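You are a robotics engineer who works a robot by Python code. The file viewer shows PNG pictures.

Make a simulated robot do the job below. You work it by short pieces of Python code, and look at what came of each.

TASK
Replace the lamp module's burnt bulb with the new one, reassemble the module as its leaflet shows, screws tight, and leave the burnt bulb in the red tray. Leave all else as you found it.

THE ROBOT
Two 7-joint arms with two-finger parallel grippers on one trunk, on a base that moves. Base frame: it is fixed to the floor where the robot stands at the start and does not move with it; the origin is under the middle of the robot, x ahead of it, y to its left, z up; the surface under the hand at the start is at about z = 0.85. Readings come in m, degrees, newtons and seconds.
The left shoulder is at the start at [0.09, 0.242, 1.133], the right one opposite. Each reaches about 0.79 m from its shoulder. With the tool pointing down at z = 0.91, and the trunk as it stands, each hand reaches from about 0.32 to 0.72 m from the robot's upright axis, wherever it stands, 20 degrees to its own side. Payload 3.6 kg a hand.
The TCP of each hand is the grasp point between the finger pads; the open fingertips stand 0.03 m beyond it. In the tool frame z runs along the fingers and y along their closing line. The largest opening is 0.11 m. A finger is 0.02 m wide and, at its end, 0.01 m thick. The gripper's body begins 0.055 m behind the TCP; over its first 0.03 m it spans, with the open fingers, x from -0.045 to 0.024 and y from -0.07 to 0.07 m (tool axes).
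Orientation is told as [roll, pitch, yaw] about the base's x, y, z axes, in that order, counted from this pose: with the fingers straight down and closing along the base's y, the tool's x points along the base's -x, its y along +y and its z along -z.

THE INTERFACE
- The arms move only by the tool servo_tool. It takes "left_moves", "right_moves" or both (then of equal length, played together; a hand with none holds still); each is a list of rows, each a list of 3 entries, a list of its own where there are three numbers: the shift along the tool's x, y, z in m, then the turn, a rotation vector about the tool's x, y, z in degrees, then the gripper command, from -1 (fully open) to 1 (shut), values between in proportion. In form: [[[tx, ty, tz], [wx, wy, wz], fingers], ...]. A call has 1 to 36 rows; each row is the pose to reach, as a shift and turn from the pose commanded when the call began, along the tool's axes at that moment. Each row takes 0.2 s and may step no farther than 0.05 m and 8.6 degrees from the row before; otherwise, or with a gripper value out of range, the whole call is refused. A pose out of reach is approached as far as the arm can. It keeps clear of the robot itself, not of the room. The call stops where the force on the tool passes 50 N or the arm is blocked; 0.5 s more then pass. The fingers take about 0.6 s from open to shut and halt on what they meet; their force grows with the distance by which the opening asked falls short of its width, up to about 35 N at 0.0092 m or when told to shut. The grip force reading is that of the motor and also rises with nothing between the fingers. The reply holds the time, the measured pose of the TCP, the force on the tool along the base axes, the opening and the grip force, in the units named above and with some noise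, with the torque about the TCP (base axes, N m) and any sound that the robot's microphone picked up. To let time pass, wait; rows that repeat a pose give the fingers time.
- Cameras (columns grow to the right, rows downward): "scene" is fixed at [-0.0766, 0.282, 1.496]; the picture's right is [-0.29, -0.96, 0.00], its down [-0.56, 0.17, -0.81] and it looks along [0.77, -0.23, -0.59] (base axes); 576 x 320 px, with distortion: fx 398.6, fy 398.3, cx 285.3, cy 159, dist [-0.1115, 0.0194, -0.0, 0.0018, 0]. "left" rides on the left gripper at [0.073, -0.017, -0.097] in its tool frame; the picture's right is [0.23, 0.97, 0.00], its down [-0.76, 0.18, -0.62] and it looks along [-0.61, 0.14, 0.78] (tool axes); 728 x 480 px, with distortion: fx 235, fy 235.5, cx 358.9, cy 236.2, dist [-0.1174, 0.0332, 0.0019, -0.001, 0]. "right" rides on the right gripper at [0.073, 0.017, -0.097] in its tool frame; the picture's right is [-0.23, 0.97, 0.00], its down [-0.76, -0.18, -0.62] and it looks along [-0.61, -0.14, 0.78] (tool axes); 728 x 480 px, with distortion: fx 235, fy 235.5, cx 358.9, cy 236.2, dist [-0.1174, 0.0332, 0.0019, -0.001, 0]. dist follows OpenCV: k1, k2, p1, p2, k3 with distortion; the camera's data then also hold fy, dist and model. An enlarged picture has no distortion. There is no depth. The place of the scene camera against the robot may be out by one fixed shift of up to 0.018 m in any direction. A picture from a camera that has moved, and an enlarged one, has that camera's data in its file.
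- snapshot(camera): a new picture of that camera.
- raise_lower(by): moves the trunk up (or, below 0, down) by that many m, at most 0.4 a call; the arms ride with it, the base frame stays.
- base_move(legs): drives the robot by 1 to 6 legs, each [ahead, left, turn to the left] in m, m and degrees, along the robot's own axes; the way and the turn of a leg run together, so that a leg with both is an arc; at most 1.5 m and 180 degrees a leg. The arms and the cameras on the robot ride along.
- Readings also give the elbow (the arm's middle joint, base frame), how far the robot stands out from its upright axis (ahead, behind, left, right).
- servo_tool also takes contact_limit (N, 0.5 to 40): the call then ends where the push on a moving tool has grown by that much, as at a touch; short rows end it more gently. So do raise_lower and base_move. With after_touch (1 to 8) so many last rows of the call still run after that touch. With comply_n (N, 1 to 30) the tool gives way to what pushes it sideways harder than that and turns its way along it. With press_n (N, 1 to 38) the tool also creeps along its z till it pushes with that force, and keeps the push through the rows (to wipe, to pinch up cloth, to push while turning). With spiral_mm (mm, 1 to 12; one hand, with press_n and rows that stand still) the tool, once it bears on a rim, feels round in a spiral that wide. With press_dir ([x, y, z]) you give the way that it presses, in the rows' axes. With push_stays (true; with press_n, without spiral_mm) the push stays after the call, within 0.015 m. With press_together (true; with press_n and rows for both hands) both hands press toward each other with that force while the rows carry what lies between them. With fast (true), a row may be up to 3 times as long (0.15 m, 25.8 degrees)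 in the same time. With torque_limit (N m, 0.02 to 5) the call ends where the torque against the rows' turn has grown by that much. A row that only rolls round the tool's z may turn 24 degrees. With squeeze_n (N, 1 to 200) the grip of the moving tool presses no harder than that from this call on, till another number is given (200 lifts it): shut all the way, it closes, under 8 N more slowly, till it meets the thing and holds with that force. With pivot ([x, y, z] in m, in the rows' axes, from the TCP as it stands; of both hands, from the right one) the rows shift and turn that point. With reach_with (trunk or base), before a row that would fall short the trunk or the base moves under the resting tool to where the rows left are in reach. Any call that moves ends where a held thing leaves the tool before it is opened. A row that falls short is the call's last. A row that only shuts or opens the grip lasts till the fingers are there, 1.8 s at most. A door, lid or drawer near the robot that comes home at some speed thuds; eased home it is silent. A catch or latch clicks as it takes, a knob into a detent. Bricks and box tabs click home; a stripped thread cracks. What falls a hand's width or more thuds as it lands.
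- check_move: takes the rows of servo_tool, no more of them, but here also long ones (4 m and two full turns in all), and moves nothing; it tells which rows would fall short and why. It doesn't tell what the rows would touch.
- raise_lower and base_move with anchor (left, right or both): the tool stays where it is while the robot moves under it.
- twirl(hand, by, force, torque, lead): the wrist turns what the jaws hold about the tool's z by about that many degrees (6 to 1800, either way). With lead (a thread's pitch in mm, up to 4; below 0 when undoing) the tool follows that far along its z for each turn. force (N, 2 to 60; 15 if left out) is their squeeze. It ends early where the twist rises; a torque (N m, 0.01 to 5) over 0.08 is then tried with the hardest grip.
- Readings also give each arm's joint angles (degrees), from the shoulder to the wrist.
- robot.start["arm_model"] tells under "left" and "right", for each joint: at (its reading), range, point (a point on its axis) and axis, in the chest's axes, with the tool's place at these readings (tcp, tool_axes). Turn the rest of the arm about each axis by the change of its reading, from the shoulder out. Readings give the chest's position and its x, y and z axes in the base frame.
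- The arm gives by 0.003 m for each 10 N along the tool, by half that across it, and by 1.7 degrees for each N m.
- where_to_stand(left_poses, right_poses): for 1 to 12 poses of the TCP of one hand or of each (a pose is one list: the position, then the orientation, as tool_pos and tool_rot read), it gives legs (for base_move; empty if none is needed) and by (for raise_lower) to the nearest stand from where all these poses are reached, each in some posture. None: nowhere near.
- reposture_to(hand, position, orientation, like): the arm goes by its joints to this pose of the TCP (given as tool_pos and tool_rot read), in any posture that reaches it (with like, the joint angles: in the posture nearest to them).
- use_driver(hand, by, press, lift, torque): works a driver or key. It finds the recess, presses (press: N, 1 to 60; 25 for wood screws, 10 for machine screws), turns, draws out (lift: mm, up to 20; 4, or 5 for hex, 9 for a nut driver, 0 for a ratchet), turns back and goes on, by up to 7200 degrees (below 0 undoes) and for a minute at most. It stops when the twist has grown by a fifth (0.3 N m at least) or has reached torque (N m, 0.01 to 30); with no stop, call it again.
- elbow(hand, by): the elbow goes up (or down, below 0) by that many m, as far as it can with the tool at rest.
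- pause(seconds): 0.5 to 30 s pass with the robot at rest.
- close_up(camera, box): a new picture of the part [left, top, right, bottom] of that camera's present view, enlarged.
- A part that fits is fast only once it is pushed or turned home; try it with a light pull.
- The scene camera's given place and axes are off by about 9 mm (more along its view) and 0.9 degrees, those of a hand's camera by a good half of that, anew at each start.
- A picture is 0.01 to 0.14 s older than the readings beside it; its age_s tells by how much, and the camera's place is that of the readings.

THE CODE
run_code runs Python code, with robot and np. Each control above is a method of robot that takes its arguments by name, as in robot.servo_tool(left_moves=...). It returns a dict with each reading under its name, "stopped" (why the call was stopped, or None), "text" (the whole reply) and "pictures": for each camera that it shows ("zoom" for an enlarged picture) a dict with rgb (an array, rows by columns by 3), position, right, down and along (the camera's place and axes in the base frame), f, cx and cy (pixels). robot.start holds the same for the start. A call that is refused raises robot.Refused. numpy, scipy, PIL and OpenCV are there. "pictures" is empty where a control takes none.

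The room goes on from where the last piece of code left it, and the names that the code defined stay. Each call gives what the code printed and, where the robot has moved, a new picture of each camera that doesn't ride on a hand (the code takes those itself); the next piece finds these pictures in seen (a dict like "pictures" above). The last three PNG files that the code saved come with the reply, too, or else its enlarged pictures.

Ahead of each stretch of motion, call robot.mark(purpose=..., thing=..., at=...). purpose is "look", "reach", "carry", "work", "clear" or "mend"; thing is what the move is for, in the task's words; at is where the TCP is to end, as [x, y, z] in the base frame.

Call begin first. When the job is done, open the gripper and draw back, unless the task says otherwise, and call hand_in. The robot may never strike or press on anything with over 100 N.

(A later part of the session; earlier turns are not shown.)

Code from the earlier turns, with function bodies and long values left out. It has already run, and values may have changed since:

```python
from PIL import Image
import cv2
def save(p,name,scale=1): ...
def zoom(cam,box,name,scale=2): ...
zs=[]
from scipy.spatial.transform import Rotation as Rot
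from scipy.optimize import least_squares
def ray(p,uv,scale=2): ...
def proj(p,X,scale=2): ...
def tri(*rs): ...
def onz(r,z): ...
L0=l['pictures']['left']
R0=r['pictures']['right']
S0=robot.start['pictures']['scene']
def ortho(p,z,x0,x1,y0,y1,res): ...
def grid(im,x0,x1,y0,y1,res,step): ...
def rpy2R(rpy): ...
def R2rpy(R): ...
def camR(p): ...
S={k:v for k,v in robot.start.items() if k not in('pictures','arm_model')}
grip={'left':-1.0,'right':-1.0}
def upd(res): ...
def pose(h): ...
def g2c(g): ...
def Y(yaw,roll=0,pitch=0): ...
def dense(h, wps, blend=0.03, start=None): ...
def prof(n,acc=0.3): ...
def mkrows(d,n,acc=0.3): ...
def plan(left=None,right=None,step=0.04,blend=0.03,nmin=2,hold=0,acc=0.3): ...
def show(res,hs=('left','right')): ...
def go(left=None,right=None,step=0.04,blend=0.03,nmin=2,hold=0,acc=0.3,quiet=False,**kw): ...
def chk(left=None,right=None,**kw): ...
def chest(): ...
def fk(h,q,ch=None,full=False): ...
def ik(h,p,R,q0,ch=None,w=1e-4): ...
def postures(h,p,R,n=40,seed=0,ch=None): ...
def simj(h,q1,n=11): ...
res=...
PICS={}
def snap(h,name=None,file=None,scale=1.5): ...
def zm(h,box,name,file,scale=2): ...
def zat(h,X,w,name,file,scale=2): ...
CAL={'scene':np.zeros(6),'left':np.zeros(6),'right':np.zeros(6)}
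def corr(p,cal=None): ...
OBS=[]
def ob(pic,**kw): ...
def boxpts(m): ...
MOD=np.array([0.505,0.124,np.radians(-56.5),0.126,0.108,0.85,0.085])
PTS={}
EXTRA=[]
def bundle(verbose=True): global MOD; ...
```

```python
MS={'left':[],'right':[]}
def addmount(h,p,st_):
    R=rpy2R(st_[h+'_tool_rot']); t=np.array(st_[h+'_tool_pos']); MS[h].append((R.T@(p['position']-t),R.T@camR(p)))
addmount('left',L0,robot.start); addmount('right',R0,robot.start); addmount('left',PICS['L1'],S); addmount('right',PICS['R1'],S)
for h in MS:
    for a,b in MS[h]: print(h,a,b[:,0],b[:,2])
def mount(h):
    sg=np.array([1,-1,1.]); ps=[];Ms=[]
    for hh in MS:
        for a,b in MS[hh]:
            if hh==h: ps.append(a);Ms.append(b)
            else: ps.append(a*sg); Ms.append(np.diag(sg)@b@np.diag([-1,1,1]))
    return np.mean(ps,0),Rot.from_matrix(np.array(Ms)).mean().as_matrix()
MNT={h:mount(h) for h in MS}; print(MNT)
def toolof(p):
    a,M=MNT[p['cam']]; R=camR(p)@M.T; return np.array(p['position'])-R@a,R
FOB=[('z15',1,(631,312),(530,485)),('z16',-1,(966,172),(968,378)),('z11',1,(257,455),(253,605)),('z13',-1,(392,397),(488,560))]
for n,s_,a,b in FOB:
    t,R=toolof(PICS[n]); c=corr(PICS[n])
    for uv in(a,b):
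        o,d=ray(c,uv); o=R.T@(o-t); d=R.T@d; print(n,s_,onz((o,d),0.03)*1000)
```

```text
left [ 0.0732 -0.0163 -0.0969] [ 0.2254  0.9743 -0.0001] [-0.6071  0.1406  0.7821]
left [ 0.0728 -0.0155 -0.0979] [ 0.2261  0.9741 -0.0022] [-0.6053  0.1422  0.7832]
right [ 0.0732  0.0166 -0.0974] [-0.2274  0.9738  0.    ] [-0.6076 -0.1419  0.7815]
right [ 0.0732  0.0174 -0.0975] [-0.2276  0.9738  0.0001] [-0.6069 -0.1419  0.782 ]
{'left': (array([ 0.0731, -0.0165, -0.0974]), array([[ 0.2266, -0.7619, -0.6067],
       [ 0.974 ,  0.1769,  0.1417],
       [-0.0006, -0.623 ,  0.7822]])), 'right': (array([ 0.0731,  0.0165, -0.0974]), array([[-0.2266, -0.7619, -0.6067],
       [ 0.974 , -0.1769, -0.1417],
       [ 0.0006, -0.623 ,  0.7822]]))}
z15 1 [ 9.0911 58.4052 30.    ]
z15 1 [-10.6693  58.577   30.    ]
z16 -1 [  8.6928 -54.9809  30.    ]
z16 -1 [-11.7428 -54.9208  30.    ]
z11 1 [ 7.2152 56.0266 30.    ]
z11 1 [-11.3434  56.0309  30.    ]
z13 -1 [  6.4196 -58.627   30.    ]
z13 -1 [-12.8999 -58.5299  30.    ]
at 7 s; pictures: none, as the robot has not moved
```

```python
for n in('L1','R1','z15','z11'):
    t,R=toolof(PICS[n]); print(n,t,R2rpy(R))
FING=[]  # (pic, side, gap, uv_near, uv_far)
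for n,s_,a,b in FOB: FING.append((n,s_,0.1099,a,b))
def fing_res(cal,m,P):
    r_=[]; ex=P['FX']  # x: half width, y: extra half gap, z: tip
    for n,s_,g,a,b in FING:
        t,R=toolof(PICS[n]); c=corr(PICS[n],cal)
        for uv,sx in((a,1),(b,-1)):
            if uv is None: continue
            X=t+R@np.array([sx*ex[0],s_*(g/2+ex[1]),ex[2]]); mpp=((X-c['position'])@c['along'])/(2*c['f'])
            r_+=list((proj(c,X)[0]-uv)*mpp/0.0003)
    r_+=[(ex[0]-0.0098)/0.0005,(ex[1]-0.0005)/0.001,(ex[2]-0.03)/0.001]
    return r_
# FX rides along as a free 3-vector
import inspect
FREE={'FX':np.array([0.0098,0.0005,0.03])}
def bundle(verbose=True):
    global MOD
    names=sorted(({k for _,k,_ in OBS}|set(FREE))-set(boxpts(MOD)))
    for n in names:
        if n not in PTS:
            if n in FREE: PTS[n]=FREE[n]; continue
            rs=[ray(corr(PICS[p]),uv) for p,k,uv in OBS if k==n]; PTS[n]=tri(*rs)[0] if len(rs)>1 else onz(rs[0],0.9)
    pics=sorted({p for p,_,_ in OBS})
    def un(x):
        cal={c:x[6*i:6*i+6] for i,c in enumerate(('scene','left','right'))}; m=x[18:25]
        P=boxpts(m); P.update({n:x[25+3*i:28+3*i] for i,n in enumerate(names)}); return cal,m,P
    def f(x):
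        cal,m,P=un(x); cp={p:corr(PICS[p],cal) for p in pics}; r_=[]
        for p,k,uv in OBS:
            c=cp[p]; d=(P[k]-c['position'])@c['along']; mpp=d/(2*c['f'])
            sig=np.hypot(1.5*mpp,0.00025)
            r_+=list((proj(c,P[k])[0]-uv)*mpp/sig)
        r_+=list(cal['scene'][:3]/0.01)+list(cal['scene'][3:]/0.01)
        for h in('left','right'): r_+=list(cal[h][:3]/[0.003,0.003,0.008])+list(cal[h][3:]/0.008)
        r_.append((m[5]-0.85)/0.003)
        for e in EXTRA: r_+=list(np.atleast_1d(e(cal,m,P)))
        return np.array(r_)
    x0=np.r_[CAL['scene'],CAL['left'],CAL['right'],MOD,np.concatenate([PTS[n] for n in names])]
    s=least_squares(f,x0,x_scale=0.001,loss='soft_l1',f_scale=2,max_nfev=15)
    cal,m,P=un(s.x); CAL.update(cal); MOD=m; PTS.update(P)
    sd=np.sqrt(np.diag(np.linalg.pinv(s.jac.T@s.jac)))
    if verbose:
        for i,c in enumerate(('scene','left','right')): print(c,(cal[c][:3]*1000).round(2),np.degrees(cal[c][3:]).round(2),'sd',(sd[6*i:6*i+3]*1000).round(2))
        print('MOD',m,np.degrees(m[2]),'sd',sd[18:25]*1000,'FX',P['FX']*1000)
        rr=s.fun[:2*len(OBS)].reshape(-1,2); print('rms',np.sqrt((rr**2).mean()),'extra max',np.abs(s.fun[2*len(OBS):]).max())
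        for (p,k,uv),e in zip(OBS,rr):
            if np.abs(e).max()>2.5: print('  out',p,k,e.round(1))
    return s
EXTRA[:]=[fing_res]
s=bundle()
# handle top
c1=corr(PICS['L1']); c2=corr(PICS['R1'])
print(tri(ray(c1,(722,700)),ray(c2,(845,612))), tri(ray(c1,(788,432)),ray(c2,(928,398))))
```

```text
L1 [0.4952 0.135  1.0407] [  0.0679  -0.0885 -56.5316]
R1 [ 0.4198 -0.0896  1.0509] [47.8235  0.0265 -0.1548]
z15 [0.3946 0.3122 1.0571] [-0.026  -0.0144  0.1293]
z11 [ 0.4109 -0.0258  1.067 ] [ 0.0181  0.1257 -0.046 ]
scene [-6.95  4.75  7.63] [0.   0.79 0.31] sd [1.92 2.48 1.31]
left [-4.81 -1.84  8.14] [ 0.1  -0.4   0.06] sd [0.33 0.58 0.5 ]
right [2.6  0.23 9.84] [-0.29  0.76  0.21] sd [0.29 0.49 0.43]
MOD [ 0.503   0.1232 -0.9879  0.1231  0.1031  0.8522  0.0848] -56.60305301670435 sd [0.3513 0.2576 1.6054 0.2388 0.2734 0.5201 0.327 ] FX [ 9.6029  0.9133 28.5623]
rms 0.491134784341059 extra max 2.6949735202215335
(array([0.5168, 0.1037, 0.9541]), [np.float64(0.6), np.float64(0.6)]) (array([0.4896, 0.1427, 0.9531]), [np.float64(0.9), np.float64(0.9)])
at 7 s; pictures: none, as the robot has not moved
```

```python
def pose(h): return toolof(snap(h))
def pp(h):
    t,R=pose(h); print(h,'cam-pose',t,R2rpy(R).round(2)); return t,R
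MC=np.array([0.503,0.1232]); MY=-56.6
robot.mark(purpose='reach',thing="lamp module's cover",at=[*MC,0.970])
go(left=[([*MC,1.0],Y(MY),0.04),([*MC,0.970],Y(MY),0.03)],step=0.025)
pp('left')
zat('left',[*MC,0.95],200,'L2','a.png')
zat('right',[*MC,0.94],130,'R2','b.png')
```

```text
t 8.4 stopped: None
left pos [0.5026, 0.1234, 0.9685] rot [-0.2, 0.2, -56.6] F [-0.3, -0.3, 0.0] T [-0.01, -0.01, 0.0] gap 0.0297 gf 0.1 q [108.1, 31.6, -93.3, 100.3, 130.5, -108.4, 46.6]
  | left joints allow a turn about the tool's z of: [250.0, -160.0]
left cam-pose [0.5022 0.1225 0.9684] [ -0.3    0.1  -56.64]
at 8 s; pictures: scene, a.png, b.png
```

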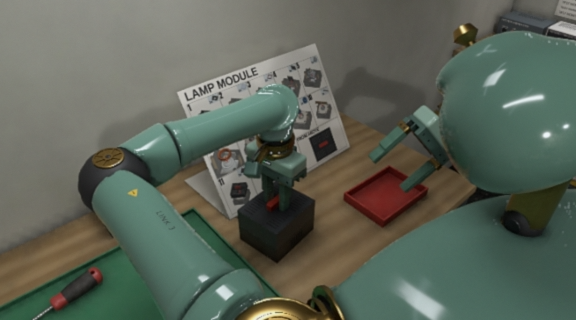

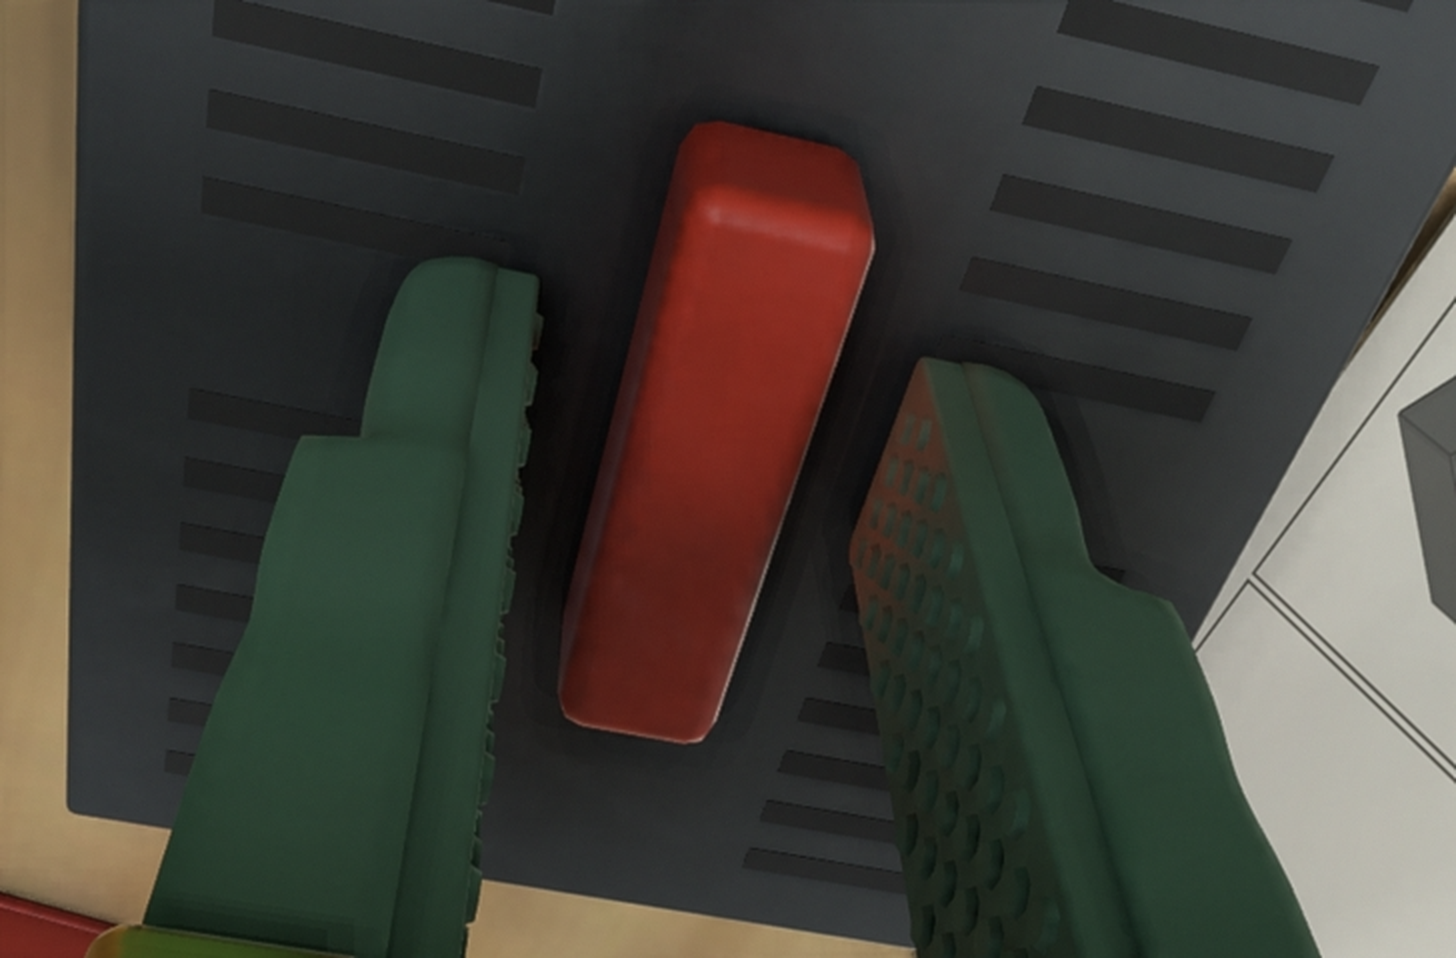

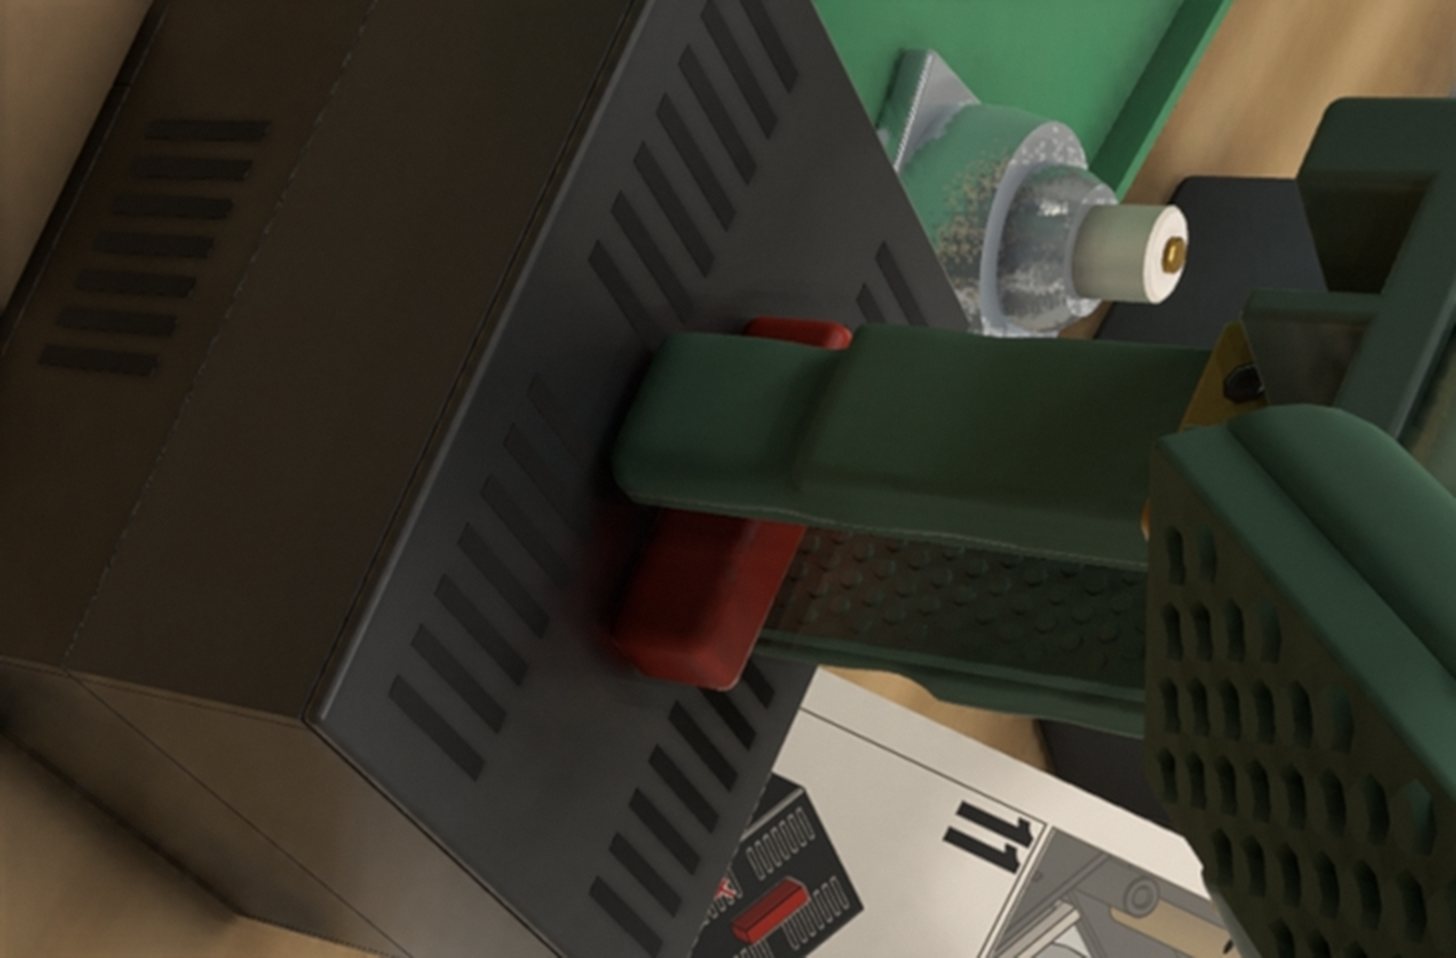

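```python
ob('L2',B=(69,810),v1=(971,257),v2=(1252,318),v3=(1241,351),v4=(209,89),v5=(524,159),v6=(207,126))
ob('L1',v1=(884,456),v2=(1024,486),v3=(1020,503),v4=(517,324),v5=(673,358),v6=(515,343),v7=(471,745),v8=(597,768))
ob('R2',v7=(388,692),v8=(472,780),B=(305,718),A0=(243,914),bulb=(1176,255))
FING.append(('L2',-1,0.0297,(538,275),None)); FING.append(('L2',1,0.0297,(921,358),(849,553)))
s=bundle()
def intool(n,uv,z):
    t,R=toolof(PICS[n]); o,d=ray(corr(PICS[n]),uv); return onz((R.T@(o-t),R.T@d),z)*1000
for uv in[(538,275),(921,358),(849,553)]: print(intool('L2',uv,0.029))
for uv in[(690,205),(875,245),(560,700),(716,725)]: print(intool('L2',uv,0.9684-0.952))
```

```text
scene [-7.04  6.33  7.78] [0.11 0.82 0.39] sd [1.92 2.47 1.23]
left [-4.51 -2.74  8.25] [-0.09 -0.49  0.1 ] sd [0.26 0.44 0.44]
right [ 2.7  -0.17  9.86] [-0.34  0.73  0.27] sd [0.29 0.41 0.35]
MOD [ 0.5029  0.1231 -0.9902  0.123   0.1033  0.8524  0.0844] -56.737030818745126 sd [0.2999 0.2231 1.5408 0.225  0.2575 0.4899 0.3131] FX [ 9.7377  1.0295 29.1709]
rms 1.0548404286790496 extra max 2.832666886552701
  out L2 B [5.  1.2]
  out L1 v4 [3.8 3.5]
  out L1 v5 [-3.1 -0.3]
  out L1 v6 [3.9 2.7]
  out R2 B [3.5 0.5]
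[ 10.1235 -15.8994  29.    ]
[ 9.8172 15.7151 29.    ]
[-10.1419  15.8001  29.    ]
[23.8252 -7.2114 16.4   ]
[23.8224  5.9475 16.4   ]
[-21.9229  -7.3938  16.4   ]
[-21.7052   6.2248  16.4   ]
at 8 s; pictures: none, as the robot has not moved
```

```python
print({k:PTS[k].round(4).tolist() for k in PTS if k[0]=='v'})
def shut(h,gap=0,n=1,**kw):
    c=g2c(gap); res=upd(robot.servo_tool(**{h+'_moves':[[[0,0,0],[0,0,0],c]]*n},**kw)); grip[h]=c; show(res,[h]); return res
shut('left',0,squeeze_n=25)
REC={}
REC['cover_in']=pp('left')
robot.mark(purpose='carry',thing="lamp module's cover",at=[0.27,0.40,0.93])
t,R=REC['cover_in']
go(left=[(t+[0,0,0.012],R)],step=0.004,contact_limit=8,hold=2)
zat('right',[*MC,0.91],200,'R3','b.png')
```

```text
{'v1': [0.5137, 0.1447, 0.9223], 'v2': [0.5326, 0.1598, 0.9277], 'v3': [0.5343, 0.1575, 0.9284], 'v4': [0.4526, 0.1348, 0.9819], 'v5': [0.4635, 0.1474, 0.9937], 'v6': [0.4537, 0.133, 0.9815], 'v7': [0.4968, 0.0558, 0.9379], 'v8': [0.5171, 0.0689, 0.9374]}
t 9.4 stopped: None
left pos [0.5028, 0.123, 0.9687] rot [-0.3, 0.3, -56.6] F [-2.1, 0.8, 1.4] T [-0.03, 0.07, -0.02] gap 0.0133 gf 22.8 q [108.1, 31.5, -93.3, 100.0, 130.6, -108.5, 46.5]
  | left_mean force: [-0.7, 0.05, 0.53]
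  | right_mean force: [0.11, -0.4, 0.04]
  | left joints allow a turn about the tool's z of: [250.0, -160.0]
left cam-pose [0.5024 0.1221 0.9687] [ -0.36   0.13 -56.64]
t 11.6 stopped: None
left pos [0.5013, 0.1235, 0.9811] rot [-0.3, 0.3, -56.6] F [0.1, 0.5, -7.0] T [-0.01, 0.0, 0.0] gap 0.0133 gf 22.5 q [109.9, 31.6, -93.3, 100.3, 132.7, -109.4, 47.1]
  | left_mean force: [-0.04, 0.16, -6.05]
  | right_mean force: [0.2, 0.17, -0.11]
  | left joints allow a turn about the tool's z of: [250.0, -160.0]
at 12 s; pictures: scene, b.png
```

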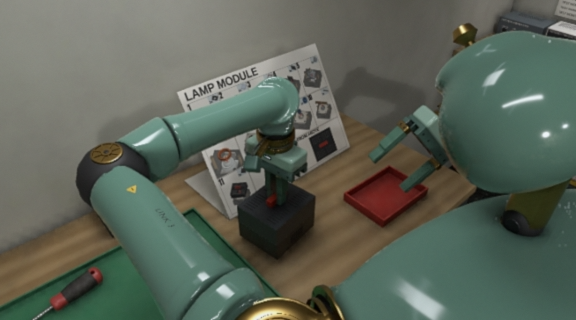

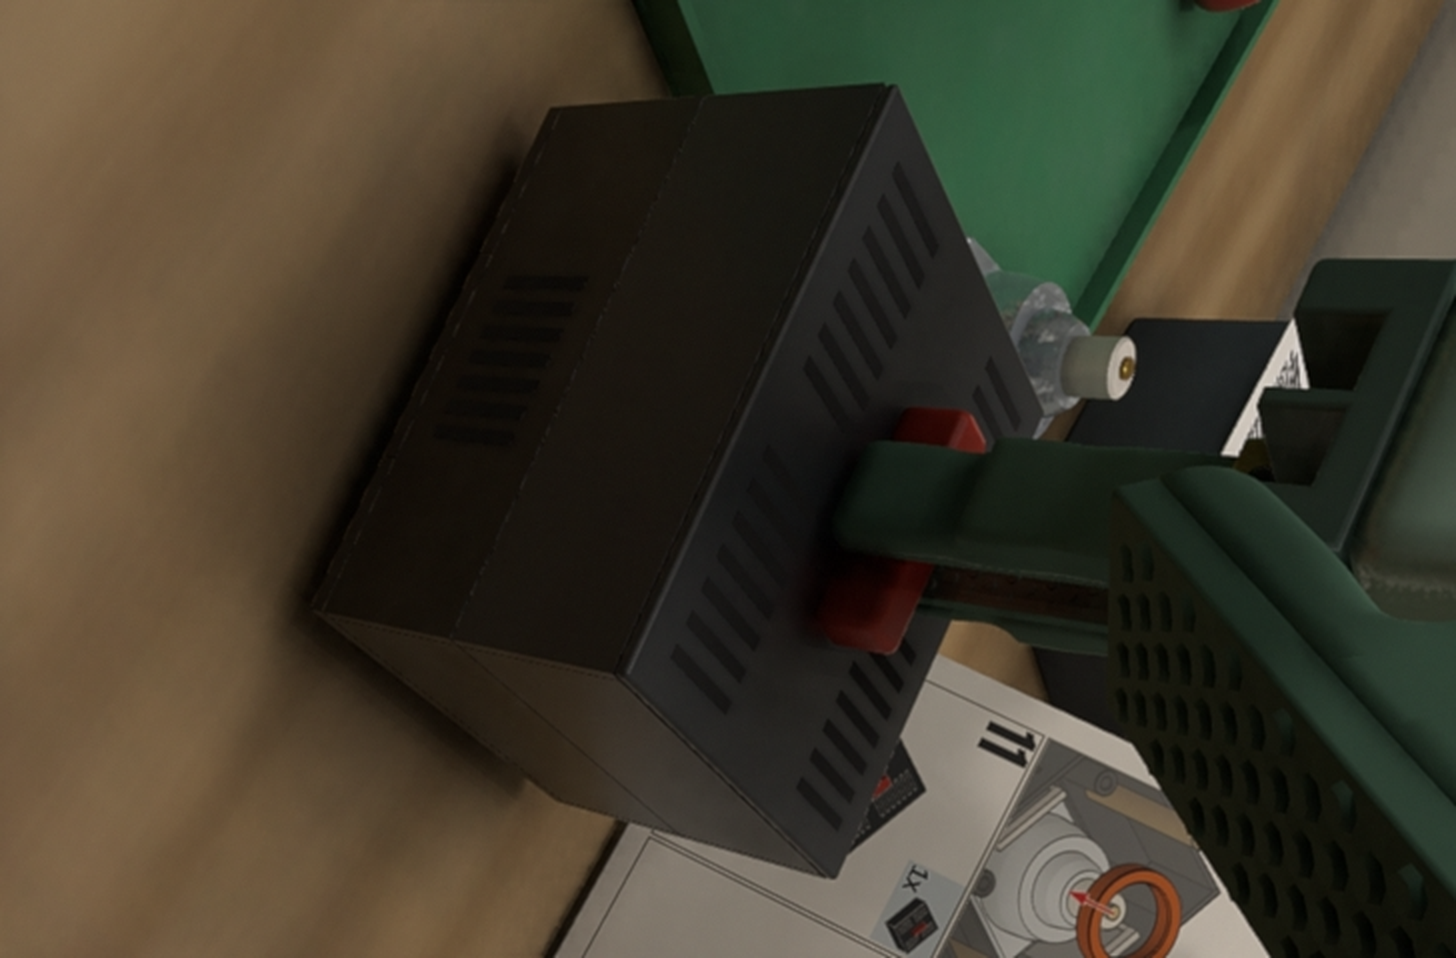

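```python
OBS[:]=[o for o in OBS if o[1] not in('v1','v2','v3','v4','v5','v6')]
s=bundle()
robot.mark(purpose='mend',thing='lamp module, set back on the table',at=REC['cover_in'][0].tolist())
go(left=[REC['cover_in']],step=0.006,hold=2)
pp('left')
def uvw(yaw):
    a=np.radians(yaw); return np.array([np.cos(a),np.sin(a),0]),np.array([-np.sin(a),np.cos(a),0]),np.array([0,0,1.])
U,V,EZ=uvw(MY)
def Rside(w,th):
    th=np.radians(th); z=w*np.cos(th)-EZ*np.sin(th); x=w*np.sin(th)+EZ*np.cos(th); return np.stack([x,np.cross(z,x),z],1)
for th in(30,38):
    Rr=Rside(-U,th); tip=np.r_[MC,0.868]+U*0.04; tc=tip-0.03*Rr[:,2]; print(th,tc,R2rpy(Rr))
    o=postures('right',tc,Rr,25)
    print('from now',ik('right',tc,Rr,S['right_joint angles']))
```

```text
scene [-7.27  5.53  8.2 ] [0.04 0.82 0.29] sd [1.92 2.48 1.24]
left [-4.46 -1.93  8.57] [ 0.15 -0.51  0.04] sd [0.27 0.45 0.45]
right [2.74 0.17 9.96] [-0.28  0.73  0.18] sd [0.29 0.42 0.35]
MOD [ 0.5028  0.123  -0.9887  0.123   0.1032  0.8523  0.0844] -56.6473077462992 sd [0.2999 0.2256 1.5298 0.2276 0.2557 0.4933 0.3143] FX [ 9.686   0.8604 28.7393]
rms 0.7435756237988237 extra max 3.039028028510445
  out L2 B [4.5 0.8]
  out R2 B [3.5 0.6]
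t 12.9 stopped: None
left pos [0.5035, 0.1227, 0.9673] rot [-0.1, -0.1, -56.7] F [-0.6, -0.8, -5.9] T [-0.03, -0.04, 0.0] gap 0.0133 gf 22.2 q [108.2, 31.7, -93.3, 100.5, 130.2, -108.1, 46.6]
  | left_mean force: [0.17, 0.05, -5.98]
  | right_mean force: [0.11, -0.29, -0.09]
  | left joints allow a turn about the tool's z of: [250.0, -160.0]
left cam-pose [0.5036 0.1226 0.97  ] [ -0.05  -0.13 -56.61]
30 [0.5393 0.0681 0.883 ] [  0.   60.  -56.6]
[  66.  -21.    8.   40.   99. -146.  141.] [ 0.348 -0.134  0.982] 2
[  96.   -0. -119.   40. -161.  -89.   98.] [ 0.401 -0.213  1.083] 3
[  73.   -3.  -49.   40. -117.  113. -127.] [ 0.374 -0.203  0.996] 20
[  73.   -3.  -49.   40. -116.  112. -127.] [ 0.374 -0.204  0.997] 20
[  75.   -1.  -57.   40. -106.  108. -126.] [ 0.379 -0.211  1.005] 22
[  77.    0.  -65.   40.  -97.  104. -125.] [ 0.383 -0.216  1.013] 23
[  86.    2.  -90.   40.  -67.   95. -127.] [ 0.394 -0.223  1.045] 25
[  94.    0. -115.   40.  -38.   89. -133.] [ 0.401 -0.216  1.077] 23
[  94.    0. -116.   40.  -37.   89. -133.] [ 0.401 -0.215  1.078] 23
from now (array([  83.2128,    1.9133,  -82.5178,   40.0074,  -75.6763,   97.1197, -125.5196]), np.float64(2.54880407408175e-07))
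38 [0.538  0.0701 0.8865] [  0.   52.  -56.6]
[  64.  -21.    0.   47.  100. -147.  146.] [ 0.343 -0.131  0.975] 2
[  64.  -23.    6.   47.   96. -150.  147.] [ 0.34  -0.122  0.978] 0
[  78.    1.  -64.   47.  140. -103.  127.] [ 0.384 -0.222  1.016] 24
[ 102.   -1. -127.   47. -163.  -81.   97.] [ 0.405 -0.212  1.115] 1
[  77.    1.  -63.   47. -106.  104. -118.] [ 0.383 -0.221  1.014] 24
[  78.    1.  -65.   47. -104.  103. -117.] [ 0.385 -0.222  1.017] 24
[  78.    1.  -65.   47. -104.  103. -117.] [ 0.385 -0.222  1.017] 24
[  79.    2.  -66.   47. -102.  102. -117.] [ 0.386 -0.224  1.019] 25
[  80.    2.  -68.   47.  -99.  100. -117.] [ 0.387 -0.225  1.022] 25
[ 105.   -4. -137.   47.  -17.   81. -134.] [ 0.403 -0.2    1.129] 10
from now (array([  84.2118,    3.3129,  -80.3949,   47.0784,  -84.4368,   94.2959, -116.7529]), np.float64(9.305245094921234e-07))
at 13 s; pictures: scene
```

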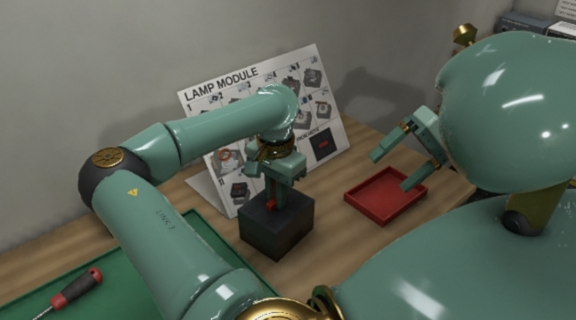

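```python
for i in range(6):
    res=upd(robot.pause(seconds=0.5)); t,R=pose('left'); t2,R2=pose('right')
    print(res['left_tool_pos'],res['left_tool_rot'],t,R2rpy(R).round(2),fk('left',res['left_joint angles'])[0],res.get('left_mean force'),'|',res['right_tool_pos'],t2)
```

```text
[0.5034, 0.123, 0.967] [-0.2, 0.0, -56.6] [0.5041 0.1222 0.9679] [ -0.13  -0.1  -56.59] [0.5043 0.124  0.9693] [0.11, 0.14, -5.11] | [0.4204, -0.09, 1.0498] [ 0.4203 -0.0895  1.0505]
[0.5034, 0.123, 0.967] [-0.2, 0.0, -56.6] [0.5042 0.1222 0.9679] [ -0.13  -0.1  -56.58] [0.5043 0.124  0.9693] [-0.08, 0.0, -5.24] | [0.4204, -0.09, 1.0498] [ 0.4203 -0.0894  1.0505]
[0.5034, 0.123, 0.967] [-0.2, 0.0, -56.6] [0.5042 0.1222 0.9679] [ -0.13  -0.09 -56.59] [0.5043 0.124  0.9693] [0.32, -0.12, -5.21] | [0.4204, -0.09, 1.0498] [ 0.4203 -0.0894  1.0505]
[0.5034, 0.123, 0.967] [-0.2, 0.0, -56.6] [0.5042 0.1222 0.9679] [ -0.12  -0.09 -56.59] [0.5043 0.124  0.9693] [0.45, -0.51, -5.11] | [0.4204, -0.09, 1.0498] [ 0.4203 -0.0894  1.0505]
[0.5034, 0.123, 0.967] [-0.2, 0.0, -56.6] [0.5042 0.1222 0.9679] [ -0.12  -0.09 -56.59] [0.5043 0.124  0.9693] [-0.1, -0.2, -5.26] | [0.4204, -0.09, 1.0498] [ 0.4203 -0.0894  1.0505]
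[0.5034, 0.123, 0.967] [-0.2, 0.0, -56.6] [0.5042 0.1222 0.9679] [ -0.12  -0.09 -56.59] [0.5043 0.124  0.9693] [0.19, -0.02, -5.03] | [0.4204, -0.09, 1.0498] [ 0.4203 -0.0894  1.0505]
at 16 s; pictures: scene
```

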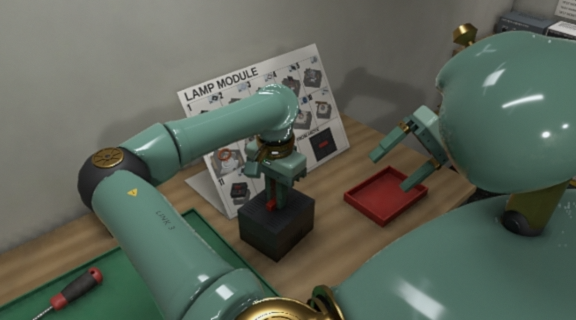

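```python
p=zat('right',[0.505,0.124,0.9],200,'R4','b.png')
def overlay(name,pts,file,scale=2,col=(255,255,0),lines=None):
    p=PICS[name]; im=np.array(Image.fromarray(np.asarray(p['rgb']).astype(np.uint8)).resize((int(p['rgb'].shape[1]*scale),int(p['rgb'].shape[0]*scale)),Image.LANCZOS))
    c=corr(p)
    for X in pts:
        u,v=proj(c,np.array(X),scale)[0]; cv2.circle(im,(int(u*16),int(v*16)),3*16,col,1,cv2.LINE_AA,4)
    for l_ in lines or []:
        uv=proj(c,np.array(l_),scale); cv2.polylines(im,[(uv*16).astype(np.int32)],False,col,1,cv2.LINE_AA,4)
    Image.fromarray(im).save(file)
overlay('R4',list(boxpts(MOD).values()),'b.png')
overlay('R1',list(boxpts(MOD).values()),'a.png')
```

```text
at 16 s; pictures: b.png, a.png
```

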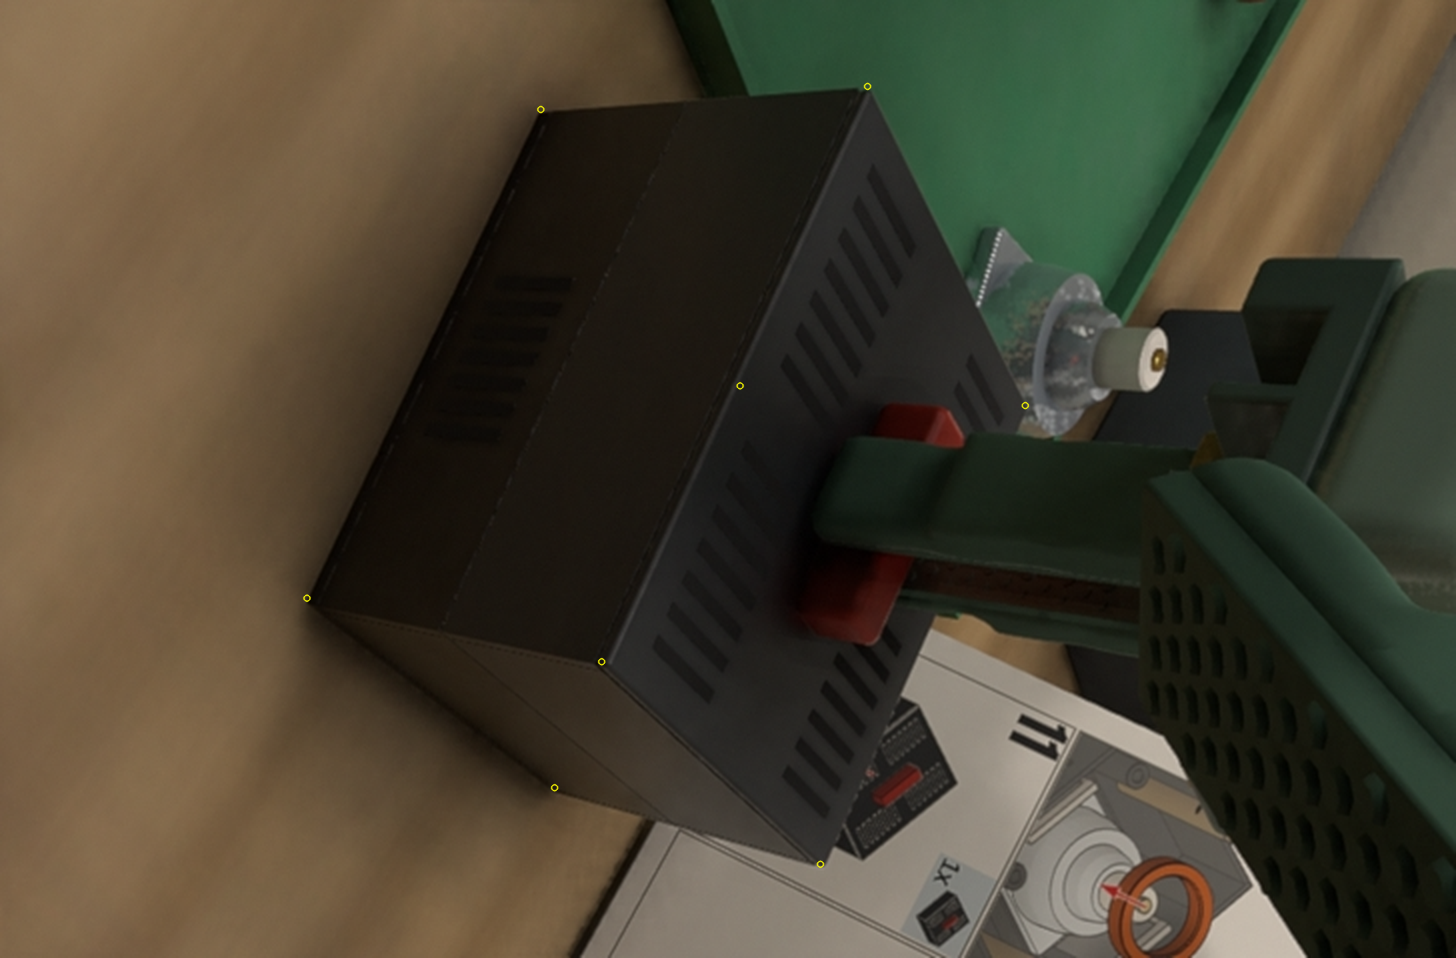

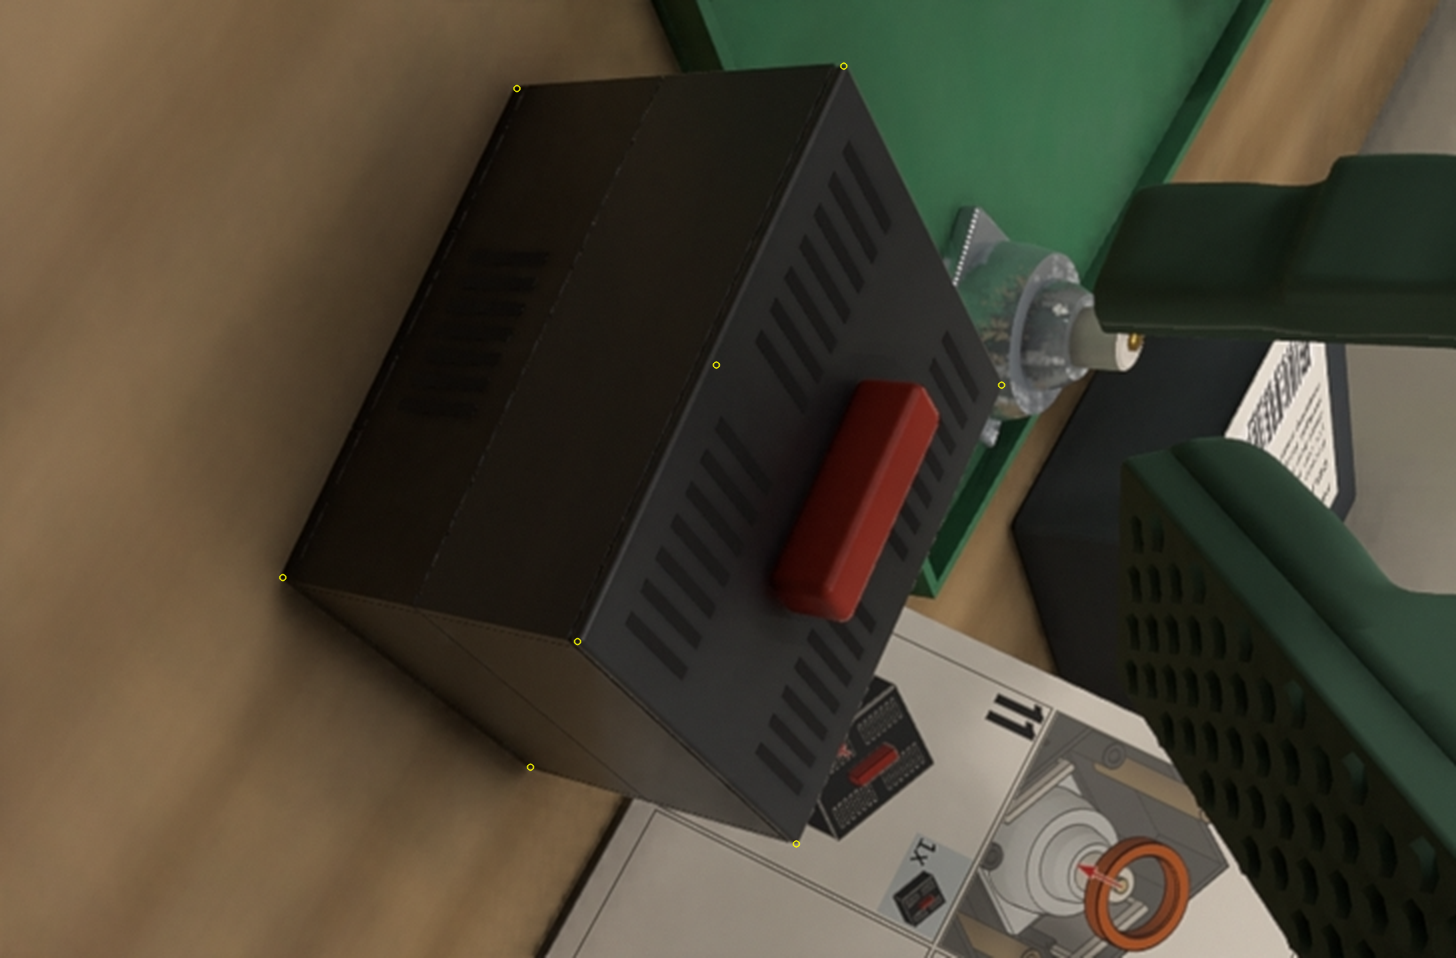

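```python
# leaflet plane from its printed frame
c0=corr(PICS['z13']); cR=corr(PICS['R1'])
print(onz(ray(c0,(1047,957)),0.852),onz(ray(c0,(1455,752)),0.852),onz(ray(corr(PICS['z16']),(1003,558)),0.852))
S0['cam']='scene'; L0['cam']='left'; R0['cam']='right'; PICS.update(S0=S0,L0=L0,R0=R0)
lb=onz(ray(corr(PICS['z16']),(1003,558)),0.852); lb2=onz(ray(c0,(1455,752)),0.852); ld=(lb2-lb)/np.linalg.norm(lb2-lb); ln=np.array([-ld[1],ld[0],0])
o,d=ray(corr(S0),(178,93),1); top=o+d*((lb-o)@ld)/(d@ld); print('top',top,(top-lb)@ln)
lean=((top-lb)@ln)/(top[2]-0.852); print('lean',np.degrees(np.arctan(lean)))
def boxgrid(x,y,z,st=0.008):
    ax=[np.linspace(a,b,max(2,int(abs(b-a)/st)+1)) for a,b in(x,y,z)]
    return np.stack(np.meshgrid(*ax),-1).reshape(-1,3)
def handpts(h,gap):
    g=gap/2; sy=-1 if h=='left' else 1
    P=[boxgrid((-.01,.01),(g,g+.01),(0.01,.03),0.004),boxgrid((-.01,.01),(-g-.01,-g),(0.01,.03),0.004),
       boxgrid((-.011,.011),(g,g+.015),(-.055,.01)),boxgrid((-.011,.011),(-g-.015,-g),(-.055,.01)),
       boxgrid((-.045,.024),(-.07,.07),(-.085,-.055)),boxgrid((-.045,.04),(-.07,.07),(-.125,-.085),0.015),boxgrid((-.045,.045),(-.045,.045),(-.24,-.125),0.02),
       boxgrid((.055,.095),(sy*.017-.02,sy*.017+.02),(-.125,-.085),0.02)]
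    return np.concatenate(P)
def dbox(P,c,yaw,half):
    u,v,w=uvw(yaw); q=np.abs((P-c)@np.stack([u,v,w],1))-half
    return np.linalg.norm(np.maximum(q,0),axis=1)+np.minimum(q.max(1),0)
trayc=(PTS['T1']+PTS['T3'])/2; trayyaw=np.degrees(np.arctan2(*(PTS['T3']-PTS['T2'])[[1,0]])); print(trayc,trayyaw,np.linalg.norm(PTS['T3']-PTS['T2']),np.linalg.norm(PTS['T1']-PTS['T2']))
MODH=[0.953]
def clear(P):
    s_=(P-lb)@ld; lf=(lean*(np.minimum(P[:,2],top[2])-0.852)-(P-lb)@ln)/np.hypot(1,lean)
    lf=np.where((s_>-0.01)&(P[:,2]<top[2]+0.02),lf,1)
    return dict(table=P[:,2].min()-0.852,leaf=lf.min(),mod=dbox(P,np.r_[MC,0.8945],MY,[0.0615,0.0516,0.0425]).min(),tray=dbox(P,np.r_[trayc[:2],0.864],trayyaw,[0.087,0.061,0.013]).min())
def pathclear(h,wps,blend=0.03,n=25,extra=None,start=None):
    at,Lt,_,_=dense(h,wps,blend,start); out={}
    for s_ in np.linspace(0,Lt,n):
        p,R,g=at(s_); P=handpts(h,(1-g)*0.055)
        if extra is not None: P=np.concatenate([P,extra])
        for k,v in clear(p+P@R.T).items(): out[k]=min(out.get(k,(9,0)),(round(float(v),4),round(s_/Lt,2)))
    print(out)
MC=MC+np.array([0.0008,-0.0003])
Rh=Rside(-U,25); tiph=np.r_[MC,0.866]+U*0.0315; th_=tiph-0.03*Rh[:,2]; pre=th_-0.045*Rh[:,2]
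W=[(pre-0.03*Rh[:,2]+[-0.01,-0.005,0.03],Rh,0.11),(pre,Rh,0.11)]
pathclear('right',W); pathclear('right',[(th_,Rh,0.11)],start=(pre,Rh)); chk(right=W+[(th_,Rh,0.11)])
```

```text
[ 0.7246 -0.0984  0.852 ] [0.6634 0.0332 0.852 ] [0.5729 0.2115 0.852 ]
top [0.7007 0.2764 1.1167] 0.1433299054596149
lean 28.438388124267384
[ 0.5363 -0.1579  0.8761] -67.63288277404243 0.168642160971745 0.11913512834917928
{'table': (0.024, np.float64(1.0)), 'leaf': (0.025, np.float64(1.0)), 'mod': (0.0074, np.float64(1.0)), 'tray': (0.0071, np.float64(1.0))}
{'table': (0.0049, np.float64(1.0)), 'leaf': (0.02, np.float64(1.0)), 'mod': (0.0034, np.float64(0.17)), 'tray': (0.0056, np.float64(0.12))}
19 every row is in reach
at 16 s; pictures: scene
```

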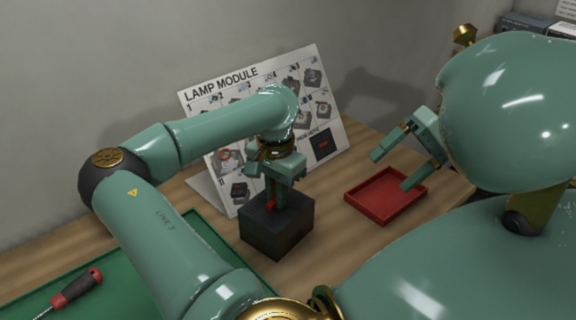

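```python
LOG=[]
Rh=Rside(-U,28); tiph=np.r_[MC,0.866]+U*0.0345; th_=tiph-0.03*Rh[:,2]; pre=th_-0.045*Rh[:,2]
W=[(pre-0.03*Rh[:,2]+[-0.01,-0.005,0.03],Rh,0.11),(pre,Rh,0.11)]
pathclear('right',W)
robot.mark(purpose='reach',thing="lamp module's lower housing, to hold it down",at=th_.tolist())
tl,Rl=pose('left')
go(right=W,left=[(tl+[0,0,-0.0016],Rl)],step=0.035,hold=2)
print(pre); pp('right'); pp('left')
zat('right',np.r_[MC,0.89]+U*0.06,330,'R5','a.png')
zm('scene',[230,150,400,270],'S5','b.png')
```

```text
{'table': (0.0263, np.float64(1.0)), 'leaf': (0.0282, np.float64(1.0)), 'mod': (0.0087, np.float64(1.0)), 'tray': (0.0112, np.float64(1.0))}
t 21.1 stopped: None
left pos [0.5038, 0.1227, 0.9677] rot [-0.1, 0.1, -56.7] F [1.3, 0.2, -0.7] T [0.09, 0.08, -0.05] gap 0.0133 gf 22.6 q [107.5, 31.5, -93.5, 99.9, 129.9, -108.0, 46.1]
right pos [0.558, 0.0406, 0.902] rot [0.5, 62.0, -55.9] F [-0.1, -0.6, 0.2] T [0.0, 0.0, -0.01] gap 0.1098 gf 0.0 q [86.9, 0.8, -89.0, 30.6, -69.4, 105.3, -135.5]
  | left_mean force: [1.34, -0.11, -1.0]
  | right_mean force: [0.05, 0.11, -0.22]
  | left joints allow a turn about the tool's z of: [250.0, -160.0]
  | right joints allow a turn about the tool's z of: [310.0, -30.0]
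[0.5592 0.0388 0.9012]
right cam-pose [0.5586 0.0408 0.9021] [  0.65  61.86 -55.87]
left cam-pose [0.5042 0.1229 0.9695] [ -0.14   0.1  -56.66]
at 21 s; pictures: scene, a.png, b.png
```

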